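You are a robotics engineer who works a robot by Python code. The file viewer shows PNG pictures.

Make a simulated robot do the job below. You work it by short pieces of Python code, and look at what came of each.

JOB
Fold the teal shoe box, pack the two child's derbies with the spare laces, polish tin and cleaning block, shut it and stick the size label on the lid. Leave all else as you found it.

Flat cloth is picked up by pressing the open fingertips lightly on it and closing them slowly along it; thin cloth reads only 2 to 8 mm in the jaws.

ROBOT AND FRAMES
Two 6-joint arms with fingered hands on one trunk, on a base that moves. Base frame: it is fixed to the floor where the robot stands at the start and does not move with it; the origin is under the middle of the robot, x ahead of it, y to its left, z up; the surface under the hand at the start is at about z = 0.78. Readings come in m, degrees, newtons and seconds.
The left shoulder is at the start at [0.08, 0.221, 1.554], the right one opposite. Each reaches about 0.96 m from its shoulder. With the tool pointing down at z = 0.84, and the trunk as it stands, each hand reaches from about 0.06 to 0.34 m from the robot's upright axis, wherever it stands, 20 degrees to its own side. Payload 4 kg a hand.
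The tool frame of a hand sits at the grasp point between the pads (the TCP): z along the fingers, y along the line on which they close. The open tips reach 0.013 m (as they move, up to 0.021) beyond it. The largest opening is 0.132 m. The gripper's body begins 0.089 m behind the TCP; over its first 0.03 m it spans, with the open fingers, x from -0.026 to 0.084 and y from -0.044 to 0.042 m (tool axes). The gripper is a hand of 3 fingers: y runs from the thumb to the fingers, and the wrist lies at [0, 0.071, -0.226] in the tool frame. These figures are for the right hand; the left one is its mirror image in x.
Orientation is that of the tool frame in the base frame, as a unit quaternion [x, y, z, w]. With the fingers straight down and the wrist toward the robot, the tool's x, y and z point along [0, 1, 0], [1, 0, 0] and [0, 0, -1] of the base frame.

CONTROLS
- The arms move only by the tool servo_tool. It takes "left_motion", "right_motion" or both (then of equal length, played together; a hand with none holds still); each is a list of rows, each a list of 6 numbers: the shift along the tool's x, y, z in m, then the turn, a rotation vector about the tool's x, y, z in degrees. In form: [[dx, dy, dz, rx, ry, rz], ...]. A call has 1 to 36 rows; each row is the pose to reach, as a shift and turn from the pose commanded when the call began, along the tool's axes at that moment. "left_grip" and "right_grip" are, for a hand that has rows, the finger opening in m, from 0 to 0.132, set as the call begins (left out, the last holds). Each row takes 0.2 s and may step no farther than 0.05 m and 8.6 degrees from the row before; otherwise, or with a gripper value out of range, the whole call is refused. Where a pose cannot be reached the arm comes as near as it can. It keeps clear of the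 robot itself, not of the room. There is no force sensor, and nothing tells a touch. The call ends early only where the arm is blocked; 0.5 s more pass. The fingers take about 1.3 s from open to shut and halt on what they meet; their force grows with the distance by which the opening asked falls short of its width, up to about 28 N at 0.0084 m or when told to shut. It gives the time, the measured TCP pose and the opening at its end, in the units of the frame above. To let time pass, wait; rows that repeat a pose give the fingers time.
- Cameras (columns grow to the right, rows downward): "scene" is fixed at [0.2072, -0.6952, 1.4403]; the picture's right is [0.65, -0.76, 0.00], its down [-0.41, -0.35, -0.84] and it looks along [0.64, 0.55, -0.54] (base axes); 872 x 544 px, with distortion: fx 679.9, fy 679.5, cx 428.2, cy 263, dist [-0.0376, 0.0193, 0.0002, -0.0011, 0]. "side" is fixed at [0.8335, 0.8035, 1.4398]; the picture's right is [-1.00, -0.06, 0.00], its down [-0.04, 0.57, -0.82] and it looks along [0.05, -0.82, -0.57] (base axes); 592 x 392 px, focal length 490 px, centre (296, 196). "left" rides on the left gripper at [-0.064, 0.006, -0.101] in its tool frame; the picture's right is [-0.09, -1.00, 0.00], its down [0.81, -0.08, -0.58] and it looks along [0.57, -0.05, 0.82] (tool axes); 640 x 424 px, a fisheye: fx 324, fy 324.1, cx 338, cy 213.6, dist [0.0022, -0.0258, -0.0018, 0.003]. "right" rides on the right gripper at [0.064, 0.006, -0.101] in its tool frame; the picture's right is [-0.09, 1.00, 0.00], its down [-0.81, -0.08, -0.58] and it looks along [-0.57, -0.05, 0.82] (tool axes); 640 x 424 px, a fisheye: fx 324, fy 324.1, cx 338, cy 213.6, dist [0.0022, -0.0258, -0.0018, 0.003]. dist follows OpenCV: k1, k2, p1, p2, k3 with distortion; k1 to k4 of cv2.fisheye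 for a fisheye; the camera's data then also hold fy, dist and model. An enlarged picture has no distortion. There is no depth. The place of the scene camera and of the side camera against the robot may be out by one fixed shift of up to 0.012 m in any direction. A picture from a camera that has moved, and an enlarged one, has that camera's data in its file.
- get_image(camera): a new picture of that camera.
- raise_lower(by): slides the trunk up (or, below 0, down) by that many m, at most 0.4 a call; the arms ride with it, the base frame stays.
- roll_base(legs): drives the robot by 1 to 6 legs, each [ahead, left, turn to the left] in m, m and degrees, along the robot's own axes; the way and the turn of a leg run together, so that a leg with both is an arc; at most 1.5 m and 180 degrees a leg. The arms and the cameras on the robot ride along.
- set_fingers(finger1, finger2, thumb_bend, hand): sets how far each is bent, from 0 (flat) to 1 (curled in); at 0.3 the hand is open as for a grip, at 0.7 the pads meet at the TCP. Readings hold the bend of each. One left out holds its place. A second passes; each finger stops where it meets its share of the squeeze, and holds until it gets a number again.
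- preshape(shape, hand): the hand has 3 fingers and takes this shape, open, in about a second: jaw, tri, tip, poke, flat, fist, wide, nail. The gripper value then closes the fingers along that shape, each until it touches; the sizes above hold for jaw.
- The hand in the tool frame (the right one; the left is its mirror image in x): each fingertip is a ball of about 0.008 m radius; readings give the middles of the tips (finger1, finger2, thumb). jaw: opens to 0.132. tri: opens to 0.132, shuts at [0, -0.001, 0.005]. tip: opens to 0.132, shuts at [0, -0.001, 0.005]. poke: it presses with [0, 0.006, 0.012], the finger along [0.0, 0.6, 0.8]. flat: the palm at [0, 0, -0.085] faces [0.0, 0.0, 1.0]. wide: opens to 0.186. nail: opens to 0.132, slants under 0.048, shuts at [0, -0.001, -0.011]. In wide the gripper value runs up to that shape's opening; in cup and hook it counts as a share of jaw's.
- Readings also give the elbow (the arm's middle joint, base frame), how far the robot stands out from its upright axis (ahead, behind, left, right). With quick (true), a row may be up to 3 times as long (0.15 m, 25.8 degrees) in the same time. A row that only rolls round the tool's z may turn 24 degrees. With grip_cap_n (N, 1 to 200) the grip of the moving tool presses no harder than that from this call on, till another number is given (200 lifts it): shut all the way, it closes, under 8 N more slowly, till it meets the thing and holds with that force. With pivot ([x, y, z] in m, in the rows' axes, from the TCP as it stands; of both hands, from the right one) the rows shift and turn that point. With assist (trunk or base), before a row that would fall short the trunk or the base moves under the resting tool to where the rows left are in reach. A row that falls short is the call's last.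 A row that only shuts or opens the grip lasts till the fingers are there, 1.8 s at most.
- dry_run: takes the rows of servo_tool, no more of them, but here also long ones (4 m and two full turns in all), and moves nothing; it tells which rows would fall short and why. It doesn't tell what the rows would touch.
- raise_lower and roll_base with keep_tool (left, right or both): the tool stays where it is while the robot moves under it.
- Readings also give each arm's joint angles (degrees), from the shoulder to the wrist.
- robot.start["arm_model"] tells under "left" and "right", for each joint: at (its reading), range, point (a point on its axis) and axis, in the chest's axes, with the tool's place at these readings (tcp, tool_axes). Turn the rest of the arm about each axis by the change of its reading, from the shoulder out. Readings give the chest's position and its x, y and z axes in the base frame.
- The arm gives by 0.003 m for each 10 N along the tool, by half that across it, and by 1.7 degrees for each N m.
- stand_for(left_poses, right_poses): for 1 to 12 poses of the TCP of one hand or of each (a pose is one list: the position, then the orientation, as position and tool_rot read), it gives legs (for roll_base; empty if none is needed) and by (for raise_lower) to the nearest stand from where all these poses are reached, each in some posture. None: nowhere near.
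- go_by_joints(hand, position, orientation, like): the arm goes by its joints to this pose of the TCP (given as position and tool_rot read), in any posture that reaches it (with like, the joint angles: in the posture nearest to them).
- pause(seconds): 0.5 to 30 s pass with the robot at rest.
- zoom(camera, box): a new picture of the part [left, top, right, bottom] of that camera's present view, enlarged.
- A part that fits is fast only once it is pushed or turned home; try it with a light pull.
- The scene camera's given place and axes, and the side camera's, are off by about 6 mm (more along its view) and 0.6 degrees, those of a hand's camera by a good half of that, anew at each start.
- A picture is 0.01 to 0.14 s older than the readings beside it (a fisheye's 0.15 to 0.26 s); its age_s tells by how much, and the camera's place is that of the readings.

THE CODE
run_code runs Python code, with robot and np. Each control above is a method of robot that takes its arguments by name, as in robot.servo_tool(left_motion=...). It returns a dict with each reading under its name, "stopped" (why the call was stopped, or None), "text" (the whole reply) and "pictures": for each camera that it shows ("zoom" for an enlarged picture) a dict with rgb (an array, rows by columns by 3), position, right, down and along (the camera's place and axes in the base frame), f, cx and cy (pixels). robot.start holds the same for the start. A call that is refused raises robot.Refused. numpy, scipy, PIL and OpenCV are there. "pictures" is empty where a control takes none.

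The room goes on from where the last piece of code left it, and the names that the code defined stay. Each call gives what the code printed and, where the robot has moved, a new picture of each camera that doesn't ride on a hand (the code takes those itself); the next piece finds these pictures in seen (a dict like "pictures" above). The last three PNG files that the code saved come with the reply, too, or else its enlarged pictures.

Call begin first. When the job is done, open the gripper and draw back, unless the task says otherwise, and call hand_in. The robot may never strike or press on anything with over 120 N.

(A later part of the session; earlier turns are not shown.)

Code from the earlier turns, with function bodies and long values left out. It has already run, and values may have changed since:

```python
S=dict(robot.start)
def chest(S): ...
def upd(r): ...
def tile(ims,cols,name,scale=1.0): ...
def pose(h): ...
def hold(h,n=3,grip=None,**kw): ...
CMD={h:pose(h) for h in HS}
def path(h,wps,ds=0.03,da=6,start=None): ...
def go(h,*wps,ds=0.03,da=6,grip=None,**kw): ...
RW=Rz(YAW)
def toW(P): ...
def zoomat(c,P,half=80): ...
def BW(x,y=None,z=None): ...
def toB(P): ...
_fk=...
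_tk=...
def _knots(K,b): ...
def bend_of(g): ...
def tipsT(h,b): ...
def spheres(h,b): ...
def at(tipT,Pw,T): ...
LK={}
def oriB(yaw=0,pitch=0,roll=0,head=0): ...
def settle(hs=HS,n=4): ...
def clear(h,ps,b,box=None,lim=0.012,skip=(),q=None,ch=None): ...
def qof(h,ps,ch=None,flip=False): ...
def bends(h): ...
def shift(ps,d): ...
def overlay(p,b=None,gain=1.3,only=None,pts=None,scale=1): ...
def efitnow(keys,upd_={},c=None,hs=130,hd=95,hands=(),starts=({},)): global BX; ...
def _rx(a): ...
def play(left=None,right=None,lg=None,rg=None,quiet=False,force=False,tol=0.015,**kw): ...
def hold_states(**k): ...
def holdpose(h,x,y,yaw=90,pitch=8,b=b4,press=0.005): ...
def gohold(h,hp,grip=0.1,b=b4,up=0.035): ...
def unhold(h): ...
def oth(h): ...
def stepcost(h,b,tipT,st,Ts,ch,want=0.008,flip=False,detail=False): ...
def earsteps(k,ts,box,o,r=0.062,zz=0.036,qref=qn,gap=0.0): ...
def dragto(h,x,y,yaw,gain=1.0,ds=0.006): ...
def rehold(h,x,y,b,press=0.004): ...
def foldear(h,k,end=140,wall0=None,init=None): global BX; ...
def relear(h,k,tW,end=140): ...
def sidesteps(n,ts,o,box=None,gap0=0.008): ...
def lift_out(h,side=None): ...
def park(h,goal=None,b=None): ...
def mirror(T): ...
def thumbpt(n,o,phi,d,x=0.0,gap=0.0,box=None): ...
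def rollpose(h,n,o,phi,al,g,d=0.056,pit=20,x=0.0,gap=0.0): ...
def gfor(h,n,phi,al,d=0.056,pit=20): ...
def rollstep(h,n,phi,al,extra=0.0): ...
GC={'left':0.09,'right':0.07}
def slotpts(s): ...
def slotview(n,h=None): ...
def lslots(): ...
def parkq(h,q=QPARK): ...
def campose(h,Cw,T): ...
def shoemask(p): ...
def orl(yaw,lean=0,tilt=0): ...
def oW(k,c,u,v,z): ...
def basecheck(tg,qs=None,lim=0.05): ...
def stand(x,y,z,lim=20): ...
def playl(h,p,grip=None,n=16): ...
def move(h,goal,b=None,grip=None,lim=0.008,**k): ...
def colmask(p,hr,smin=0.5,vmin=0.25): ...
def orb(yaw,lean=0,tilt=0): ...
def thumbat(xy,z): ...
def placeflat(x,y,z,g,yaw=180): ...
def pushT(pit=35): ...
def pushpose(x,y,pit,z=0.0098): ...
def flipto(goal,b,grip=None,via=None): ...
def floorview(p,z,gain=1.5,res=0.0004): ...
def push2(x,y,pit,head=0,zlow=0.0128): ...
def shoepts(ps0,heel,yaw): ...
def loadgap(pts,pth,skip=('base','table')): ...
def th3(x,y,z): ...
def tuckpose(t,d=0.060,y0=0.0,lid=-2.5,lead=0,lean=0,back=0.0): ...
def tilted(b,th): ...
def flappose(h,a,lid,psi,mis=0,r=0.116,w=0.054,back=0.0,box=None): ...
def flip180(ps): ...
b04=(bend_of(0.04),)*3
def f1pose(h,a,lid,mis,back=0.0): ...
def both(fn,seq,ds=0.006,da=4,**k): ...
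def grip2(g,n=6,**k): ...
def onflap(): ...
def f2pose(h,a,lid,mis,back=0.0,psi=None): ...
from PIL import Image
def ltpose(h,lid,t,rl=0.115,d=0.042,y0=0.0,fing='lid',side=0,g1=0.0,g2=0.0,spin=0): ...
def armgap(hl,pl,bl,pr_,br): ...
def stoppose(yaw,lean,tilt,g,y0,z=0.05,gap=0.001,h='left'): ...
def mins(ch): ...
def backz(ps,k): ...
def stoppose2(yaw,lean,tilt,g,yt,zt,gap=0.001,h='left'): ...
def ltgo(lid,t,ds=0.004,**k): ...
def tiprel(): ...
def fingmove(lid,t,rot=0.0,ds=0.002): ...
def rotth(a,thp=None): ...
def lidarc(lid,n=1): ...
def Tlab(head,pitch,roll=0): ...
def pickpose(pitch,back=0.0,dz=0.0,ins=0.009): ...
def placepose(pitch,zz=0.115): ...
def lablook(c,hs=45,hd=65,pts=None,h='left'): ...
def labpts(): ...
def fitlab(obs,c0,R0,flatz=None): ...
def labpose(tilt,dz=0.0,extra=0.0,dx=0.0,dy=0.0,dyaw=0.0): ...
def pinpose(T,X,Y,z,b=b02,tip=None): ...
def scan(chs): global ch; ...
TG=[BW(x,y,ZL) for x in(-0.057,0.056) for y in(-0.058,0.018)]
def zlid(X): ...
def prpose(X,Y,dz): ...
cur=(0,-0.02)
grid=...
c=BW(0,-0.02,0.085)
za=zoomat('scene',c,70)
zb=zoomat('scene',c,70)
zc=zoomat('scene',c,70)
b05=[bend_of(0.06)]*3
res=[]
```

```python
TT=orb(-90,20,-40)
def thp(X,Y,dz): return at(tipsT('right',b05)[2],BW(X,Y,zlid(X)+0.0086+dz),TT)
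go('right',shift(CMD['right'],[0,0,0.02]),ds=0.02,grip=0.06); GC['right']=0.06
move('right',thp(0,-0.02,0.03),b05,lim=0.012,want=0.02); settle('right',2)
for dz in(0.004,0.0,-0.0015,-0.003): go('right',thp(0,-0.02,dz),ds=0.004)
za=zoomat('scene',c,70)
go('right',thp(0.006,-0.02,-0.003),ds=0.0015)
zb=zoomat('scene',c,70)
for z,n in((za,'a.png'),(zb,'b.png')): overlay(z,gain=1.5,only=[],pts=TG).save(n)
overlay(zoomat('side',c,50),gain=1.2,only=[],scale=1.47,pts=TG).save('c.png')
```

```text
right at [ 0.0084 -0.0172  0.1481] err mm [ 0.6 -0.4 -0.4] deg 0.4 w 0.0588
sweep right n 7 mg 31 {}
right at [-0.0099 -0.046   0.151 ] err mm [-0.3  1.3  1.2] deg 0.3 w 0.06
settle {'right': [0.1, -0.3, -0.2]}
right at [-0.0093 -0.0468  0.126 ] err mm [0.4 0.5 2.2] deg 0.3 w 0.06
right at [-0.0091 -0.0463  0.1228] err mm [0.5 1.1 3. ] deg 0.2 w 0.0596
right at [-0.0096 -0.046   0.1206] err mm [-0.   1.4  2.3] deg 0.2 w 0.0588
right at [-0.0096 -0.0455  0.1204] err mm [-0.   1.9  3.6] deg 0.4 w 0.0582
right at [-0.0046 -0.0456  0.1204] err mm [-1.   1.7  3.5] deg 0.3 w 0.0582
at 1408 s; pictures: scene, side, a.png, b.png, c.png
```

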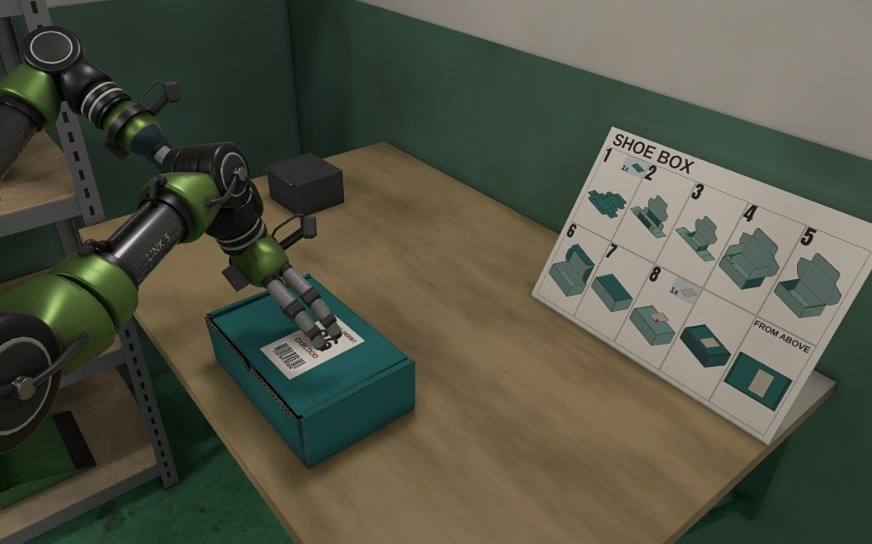

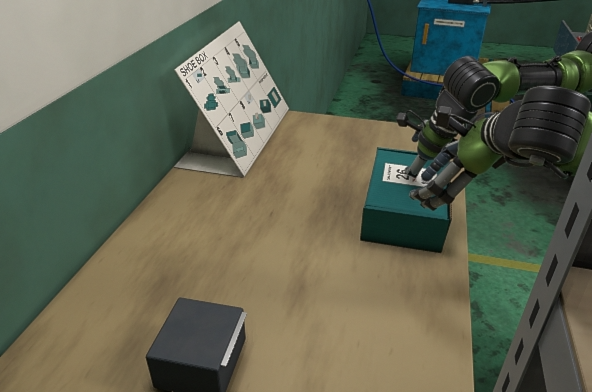

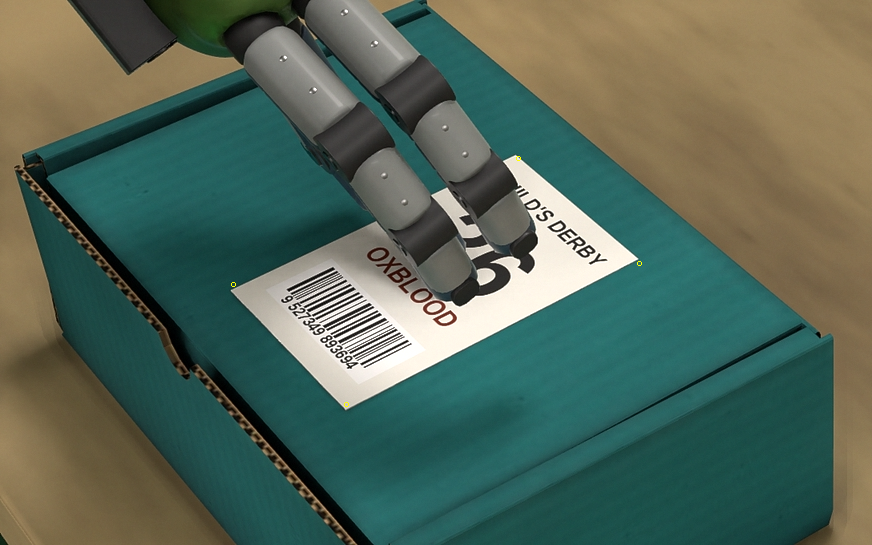

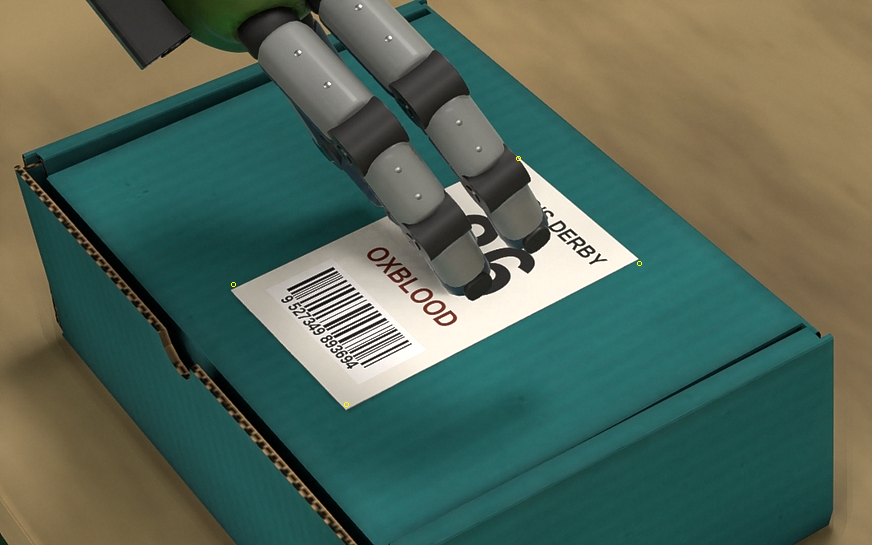

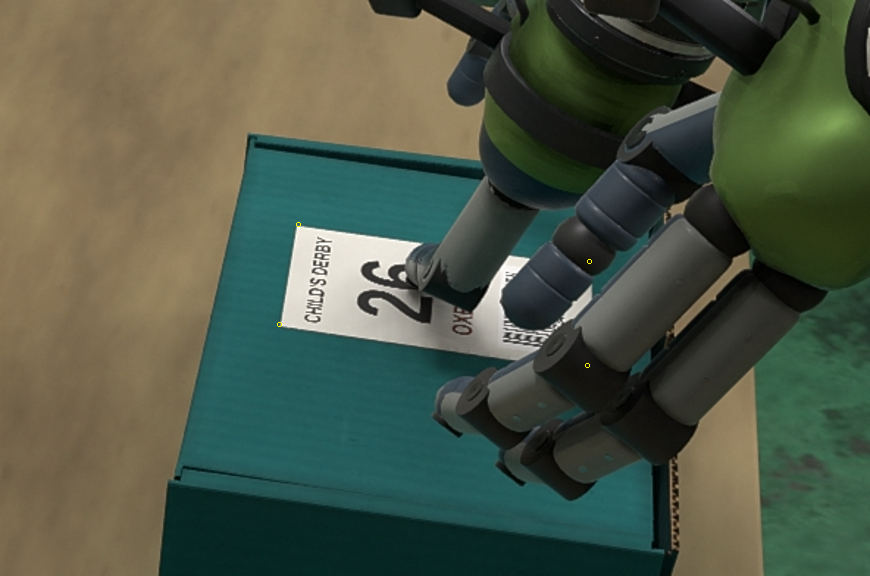

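```python
go('right',thp(0.006,-0.02,0.045),ds=0.008)
for b in(0.1,0.2,0.3,0.4): k=_knots(_tk,b); d=k[2]-k[1]; print(b,k.round(0).tolist(),np.degrees(np.arctan2(d[0],d[1])).round(1))
for b in(0.8,0.9,1.0): print(b,_knots(_fk,b).round(0).tolist())
bp=(0.85,0.85,0.3)
for ti in(-10,-5,0,5,10):
    T=orb(-90,12,ti); ps=at(tipsT('right',bp)[2],BW(0,-0.02,zlid(0)+0.0086),T); q,m=qof('right',ps); sp,nm=spheres('right',bp); C=np.array(toB(ps[0]+sp[:,:3]@T.T)); hgt=C[:,2]-sp[:,3]-zlid(0)
    k=_knots(_tk,bp[2]); d=np.r_[0,k[2]-k[1]]; d=RW.T@T@(d/np.linalg.norm(d))
    print(ti,round(m),'link dir',d.round(2),'lowest finger mm',round(1000*min(h_ for h_,n in zip(hgt,nm) if n[0]=='f'),1))
```

```text
right at [-0.0042 -0.0462  0.1673] err mm [-0.6  1.1  2.4] deg 0.3 w 0.0608
0.1 [[-62.0, -52.0], [-79.0, -28.0], [-94.0, -9.0]] -37.3
0.2 [[-60.0, -50.0], [-73.0, -24.0], [-85.0, -2.0]] -29.4
0.3 [[-57.0, -47.0], [-66.0, -19.0], [-75.0, 4.0]] -21.4
0.4 [[-60.0, -50.0], [-59.0, -21.0], [-58.0, 4.0]] 2.3
0.8 [[34.0, -37.0], [11.0, -14.0], [-8.0, -9.0]]
0.9 [[31.0, -37.0], [2.0, -22.0], [-18.0, -25.0]]
1.0 [[27.0, -37.0], [-7.0, -30.0], [-22.0, -44.0]]
-10 31 link dir [ 0.2   0.2  -0.96] lowest finger mm 28.6
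-5 33 link dir [ 0.19  0.29 -0.94] lowest finger mm 23.6
0 34 link dir [ 0.19  0.37 -0.91] lowest finger mm 18.3
5 35 link dir [ 0.18  0.45 -0.88] lowest finger mm 11.6
10 36 link dir [ 0.17  0.52 -0.84] lowest finger mm 4.5
at 1410 s; pictures: scene, side
```

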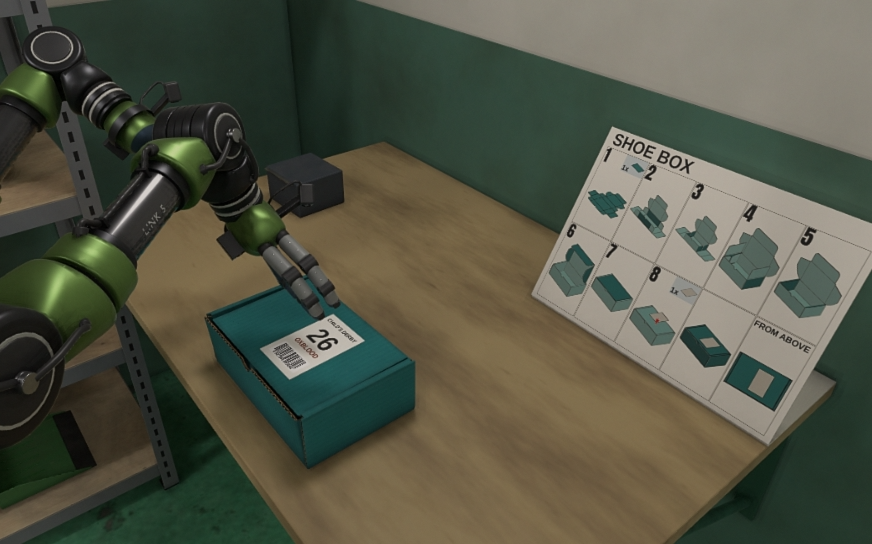

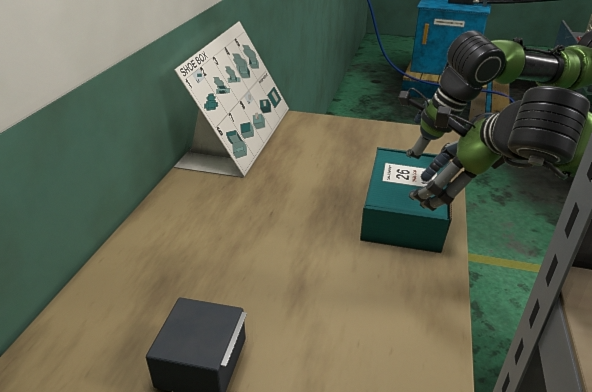

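```python
b13=[bend_of(0.13)]*3; TT=orb(-90,10,-2)
def thp(X,Y,dz): return at(tipsT('right',b13)[2],BW(X,Y,zlid(X)+0.0086+dz),TT)
print(clear('right',thp(0,-0.02,0),b13,lim=0.03))
go('right',shift(CMD['right'],[0,0,0.02]),ds=0.02); 
move('right',thp(0,-0.02,0.05),b05,lim=0.012,want=0.02); hold('right',5,grip=0.13); GC['right']=0.13; settle('right',2)
for dz in(0.01,0.003,0.0,-0.002): go('right',thp(0,-0.02,dz),ds=0.006); 
print(bends('right'))
za=zoomat('scene',c,70); sa=zoomat('side',c,50)
go('right',thp(0.007,-0.02,-0.002),ds=0.0015)
zb=zoomat('scene',c,70)
for z,n in((za,'a.png'),(zb,'b.png')): overlay(z,gain=1.5,only=[],pts=TG).save(n)
tile([overlay(sa,gain=1.2,only=[],pts=TG),overlay(zoomat('side',c,50),gain=1.2,only=[],pts=TG)],2,'c.png')
```

```text
{'lid': (-1, 'th.3tip')}
right at [-0.0042 -0.047   0.1839] err mm [-0.6  0.3 -1. ] deg 0.3 w 0.0608
sweep right n 6 mg 26 {}
right at [-0.0024 -0.0929  0.1504] err mm [-1.2  0.8  0.6] deg 0.3 w 0.0604
settle {'right': [-1.3, 0.7, 0.1]}
right at [-0.0019 -0.0942  0.1095] err mm [-0.8 -0.4 -0.3] deg 0.6 w 0.1317
right at [ 0.0007 -0.0932  0.1032] err mm [1.9 0.6 0.4] deg 0.6 w 0.1317
right at [ 0.0002 -0.0935  0.101 ] err mm [1.3 0.3 1.2] deg 0.6 w 0.1317
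right at [-0.0008 -0.095   0.1   ] err mm [ 0.4 -1.2  2.2] deg 0.7 w 0.1317
(0.31, 0.3, 0.3)
right at [ 0.0066 -0.0939  0.0987] err mm [ 0.7 -0.1  0.7] deg 0.8 w 0.1303
at 1422 s; pictures: scene, side, a.png, b.png, c.png
```

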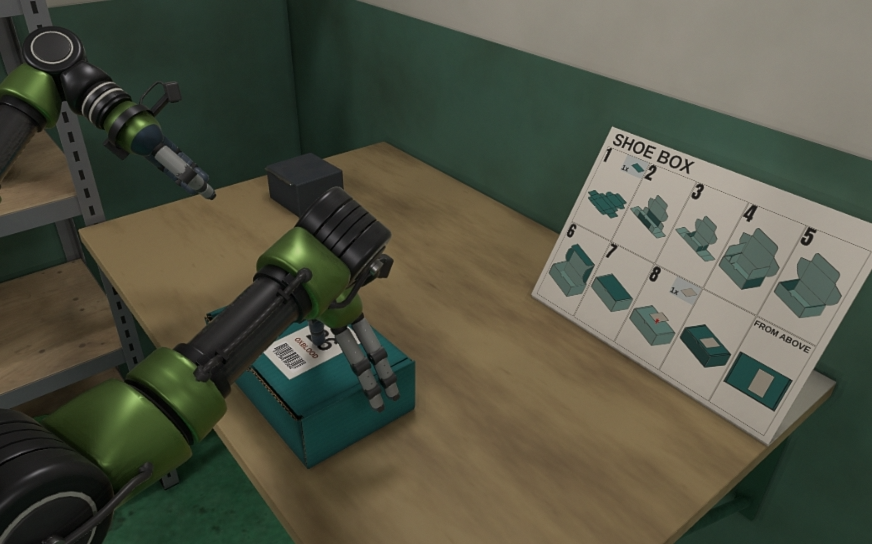

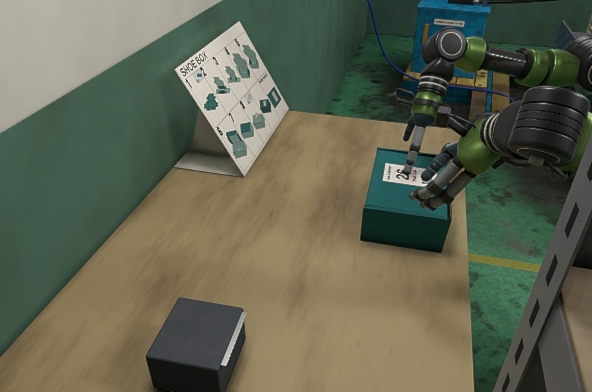

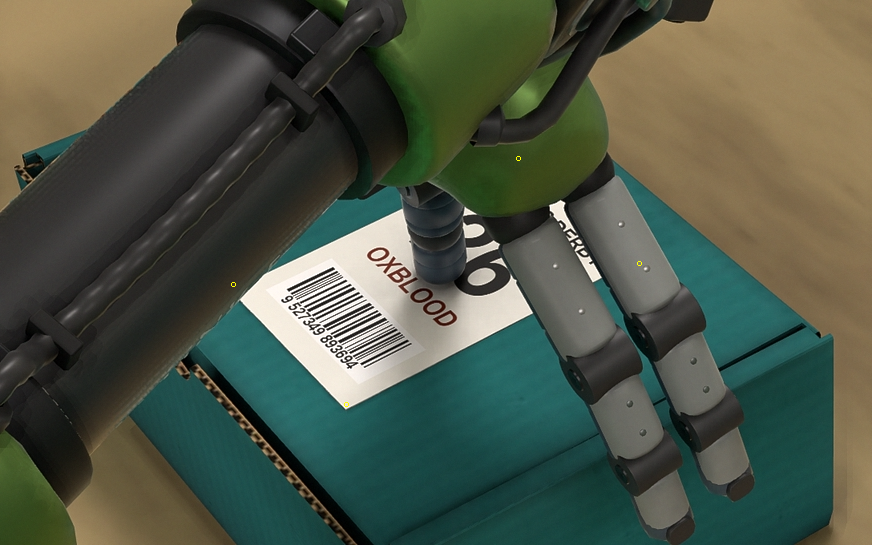

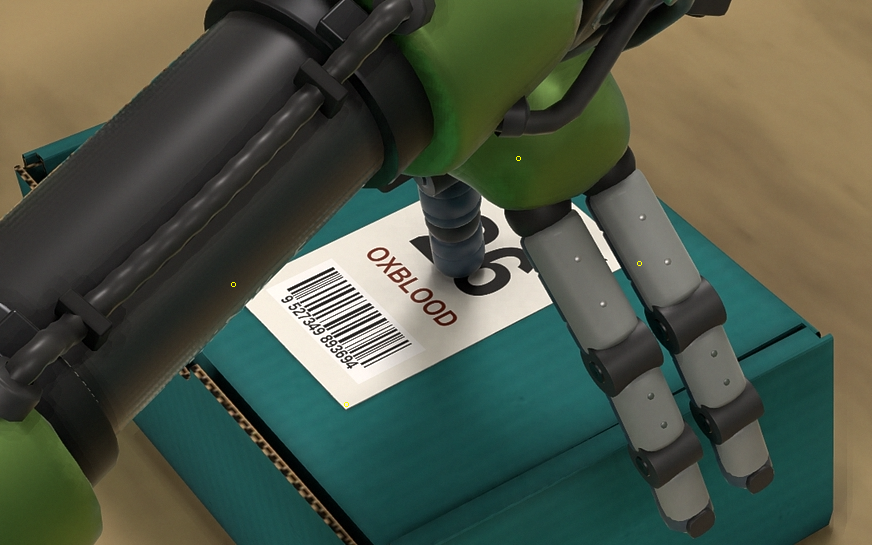

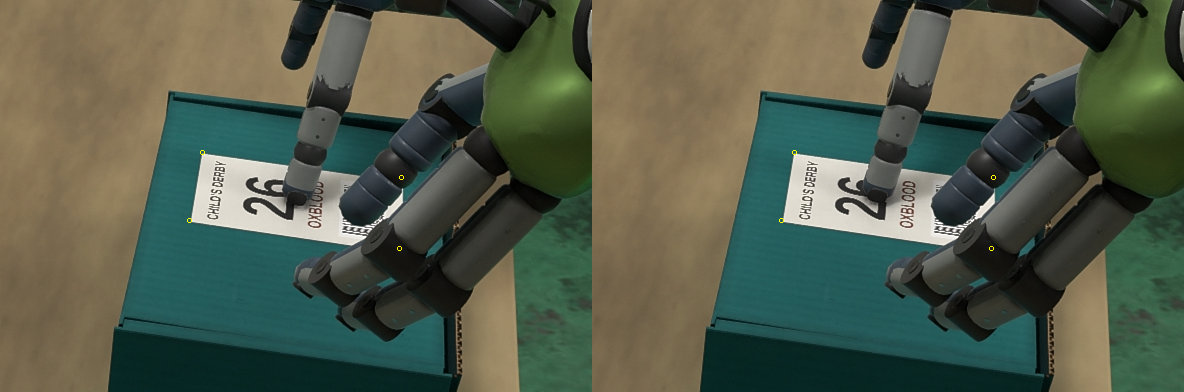

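```python
go('right',thp(0.007,-0.02,-0.0055),ds=0.002); print(bends('right'))
hold('right',4)
za=zoomat('scene',c,70)
go('right',thp(0.013,-0.02,-0.0055),ds=0.0015); print(bends('right'))
zb=zoomat('scene',c,70)
go('right',thp(0.012,-0.02,0.04),ds=0.006)
zc=zoomat('scene',c,70)
for z,n in((za,'a.png'),(zb,'b.png'),(zc,'c.png')): overlay(z,gain=1.5,only=[],pts=TG).save(n)
```

```text
right at [ 0.0064 -0.0948  0.0974] err mm [ 0.6 -1.   2.9] deg 0.9 w 0.1307
(0.31, 0.3, 0.3)
right at [ 0.0115 -0.0928  0.0962] err mm [-0.3  1.   1.6] deg 1.0 w 0.1307
(0.31, 0.3, 0.3)
right at [ 0.012  -0.0933  0.1388] err mm [ 1.2  0.5 -1.3] deg 0.5 w 0.1314
at 1428 s; pictures: scene, side, a.png, b.png, c.png
```

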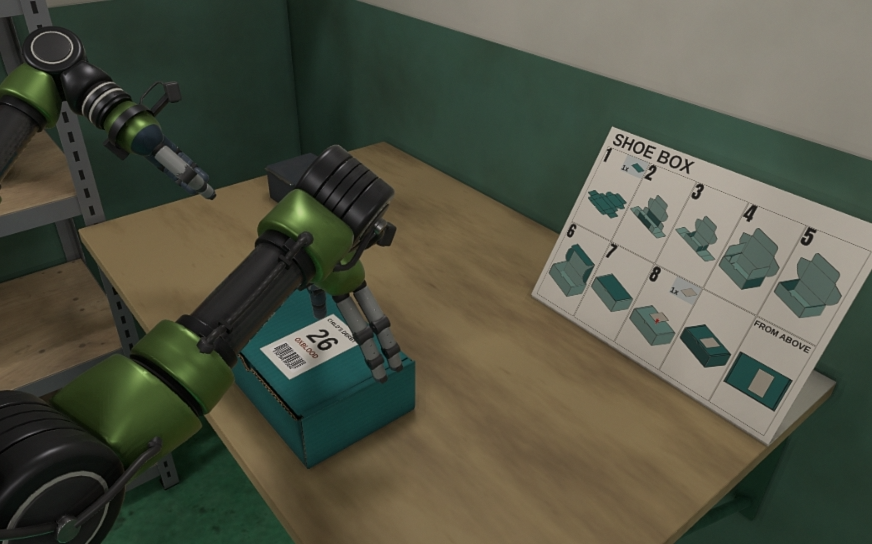

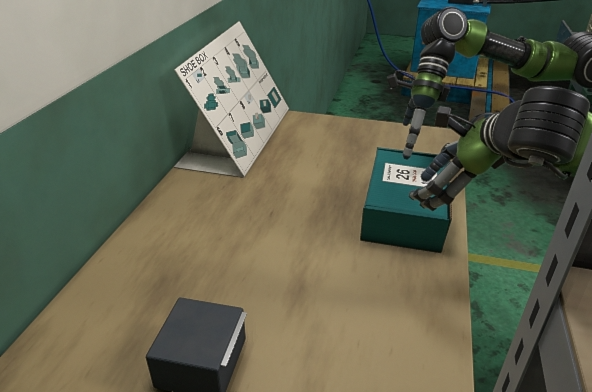

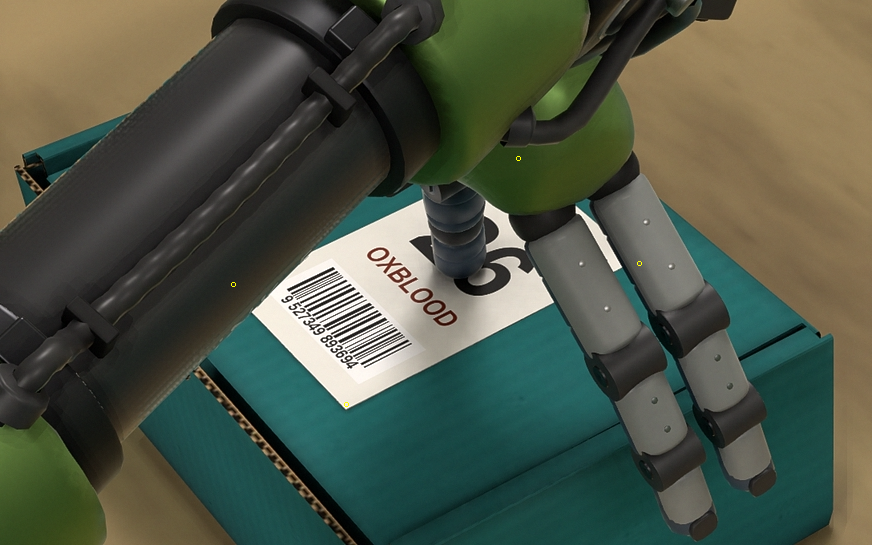

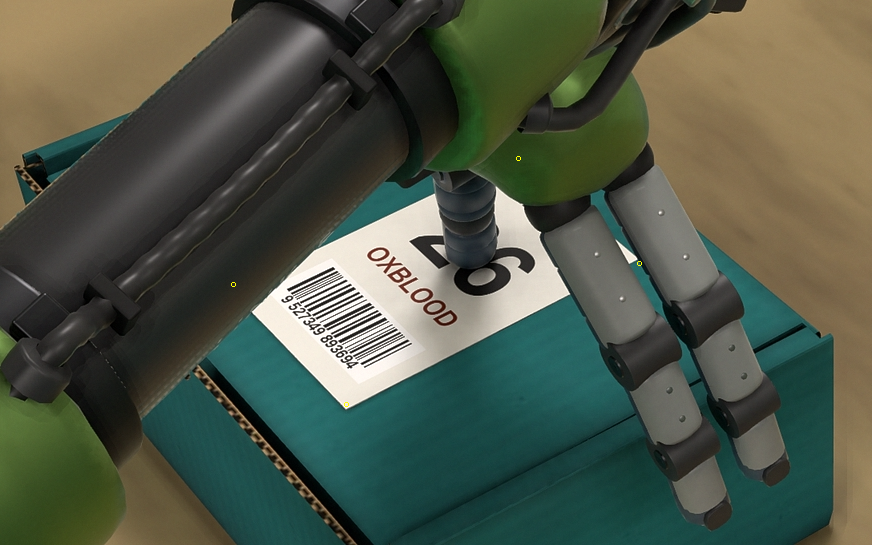

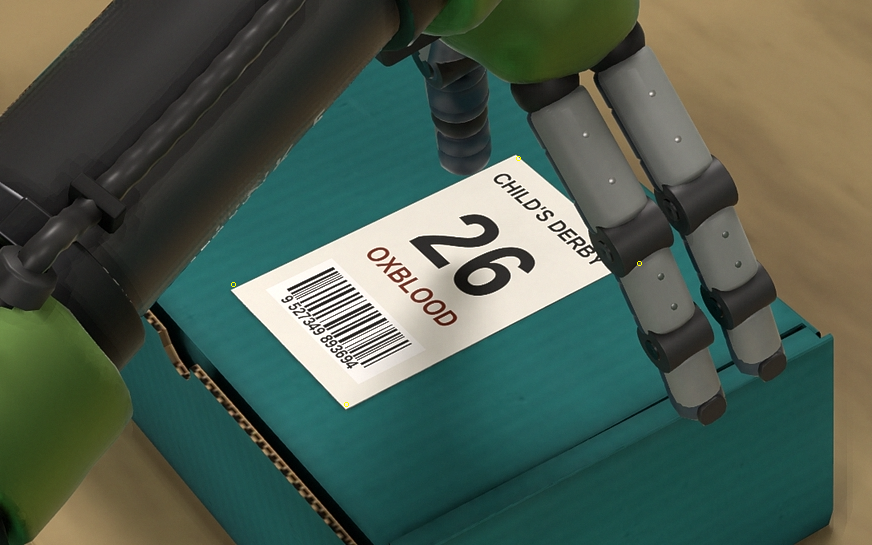

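```python
go('right',shift(CMD['right'],[0,-0.02,0.04]),ds=0.02)
gR=(BW(-0.03,-0.30,0.26),oriB(-85,45)); print(qof('right',gR)[1])
move('right',gR,lim=0.02,want=0.03)
hold('left',5,grip=0.13); GC['left']=0.13
stand(-0.80,-0.10,0.66)
upd(robot.pause(seconds=5))
print(toW(pose('left')[0]),toW(pose('right')[0]),S['left_width'],S['right_width'])
efitnow(['x','y','yaw','lid','F','B'],dict(lid=90.5,F=87,tuck=89),c=BW(0,0,0.05),hs=100,hd=62)
overlay(LK['scene'],gain=1.6,only=[],pts=TG).save('a.png'); overlay(LK['side'],gain=1.3,only=[],scale=1.47,pts=TG).save('b.png')
st=robot.start['pictures']; print(st.keys())
tile([Image.fromarray(st['scene']['rgb']).resize((628,392)),Image.fromarray(st['side']['rgb'])],2,'c.png')
```

```text
right at [ 0.0121 -0.1145  0.18  ] err mm [ 1.2 -0.7 -0.1] deg 0.5 w 0.1314
21.712845076840125
sweep right n 9 mg 22 {}
right at [-0.0291 -0.3006  0.2607] err mm [ 0.9 -0.6  0.7] deg 0.1 w 0.1314
basecheck {}
trunk None [-0.6799 -0.2323  0.6585]
basecheck {}
roll None [-0.8034 -0.0985  0.6586] [-0.1129, 0.0637, -11.2]
[-0.1784  0.2571  0.2936] [-0.179  -0.2845  0.3326] 0.1298 0.1314
efit {'x': -0.0307, 'y': -0.1182, 'yaw': 1.2, 'lid': 89.9, 'F': 90.1, 'B': 91.1} score 350
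dict_keys(['scene', 'right', 'left', 'side'])
at 1442 s; pictures: scene, side, a.png, b.png, c.png
```

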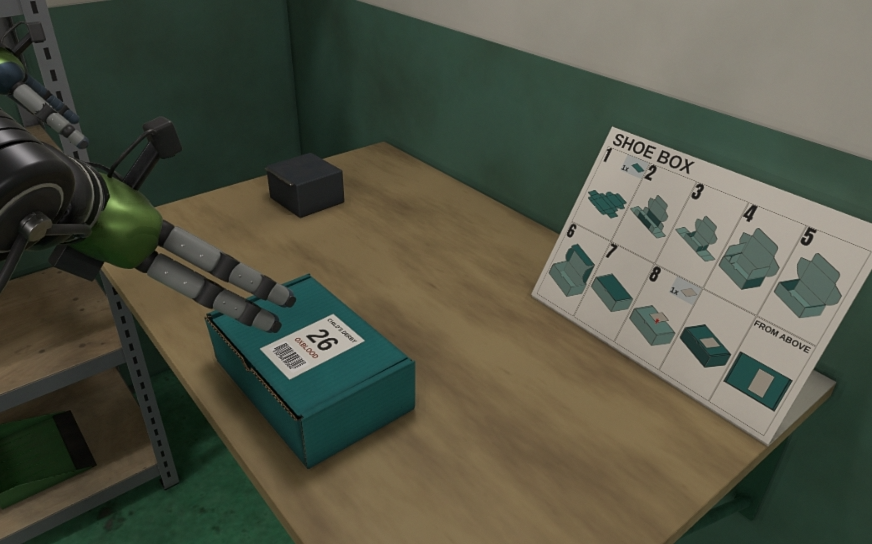

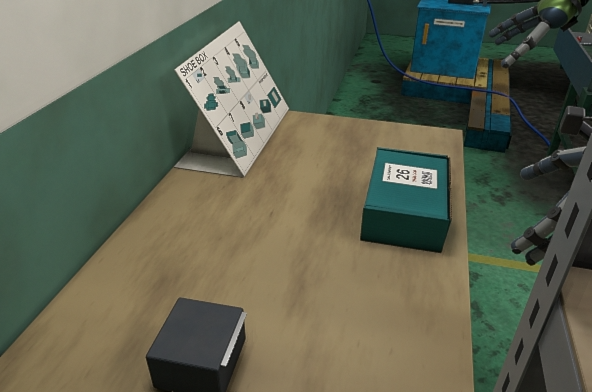

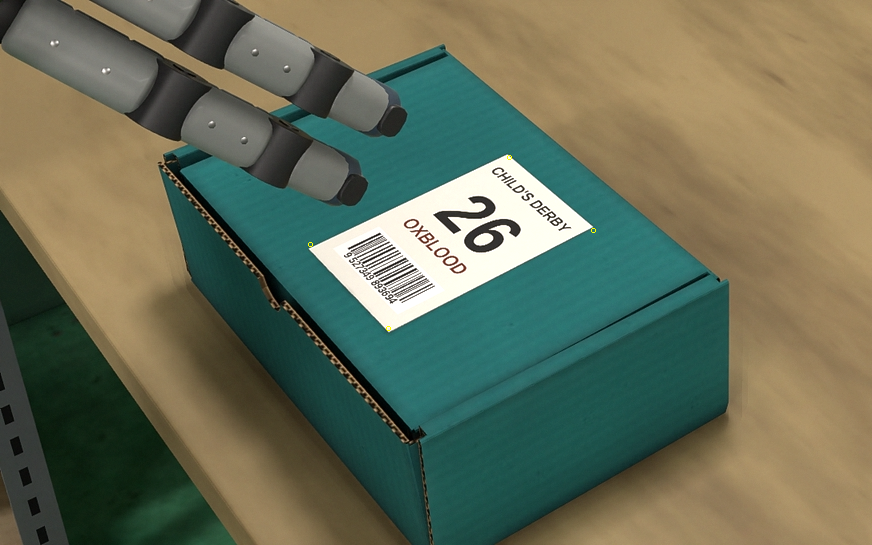

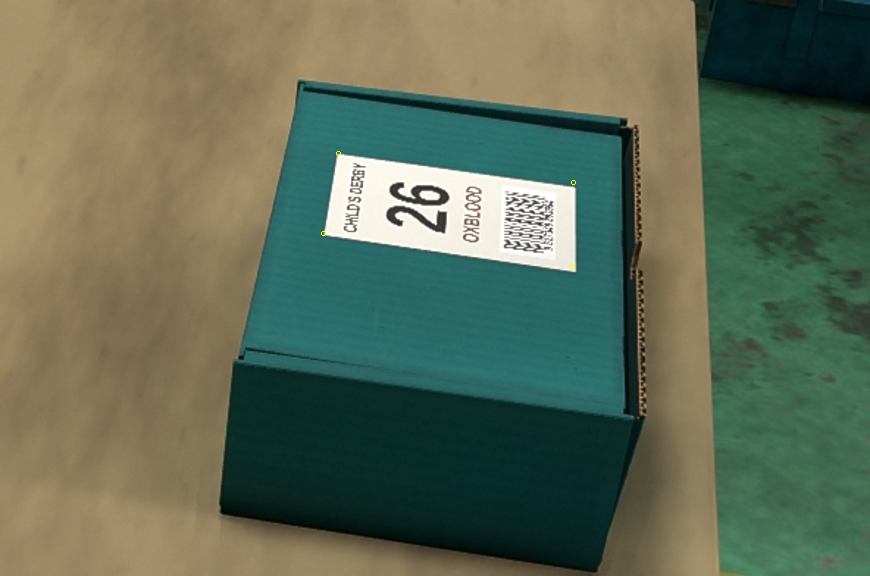

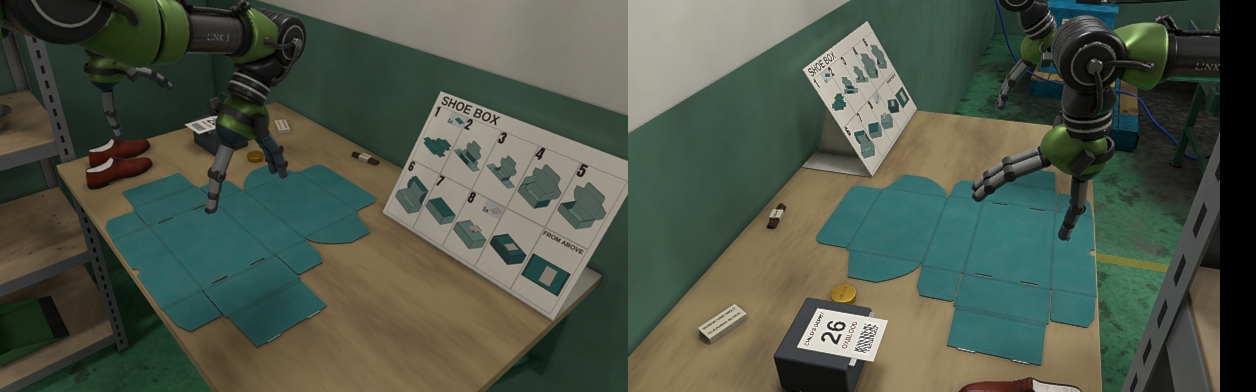

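Request:
hand_in()

```text
Handed in.
```

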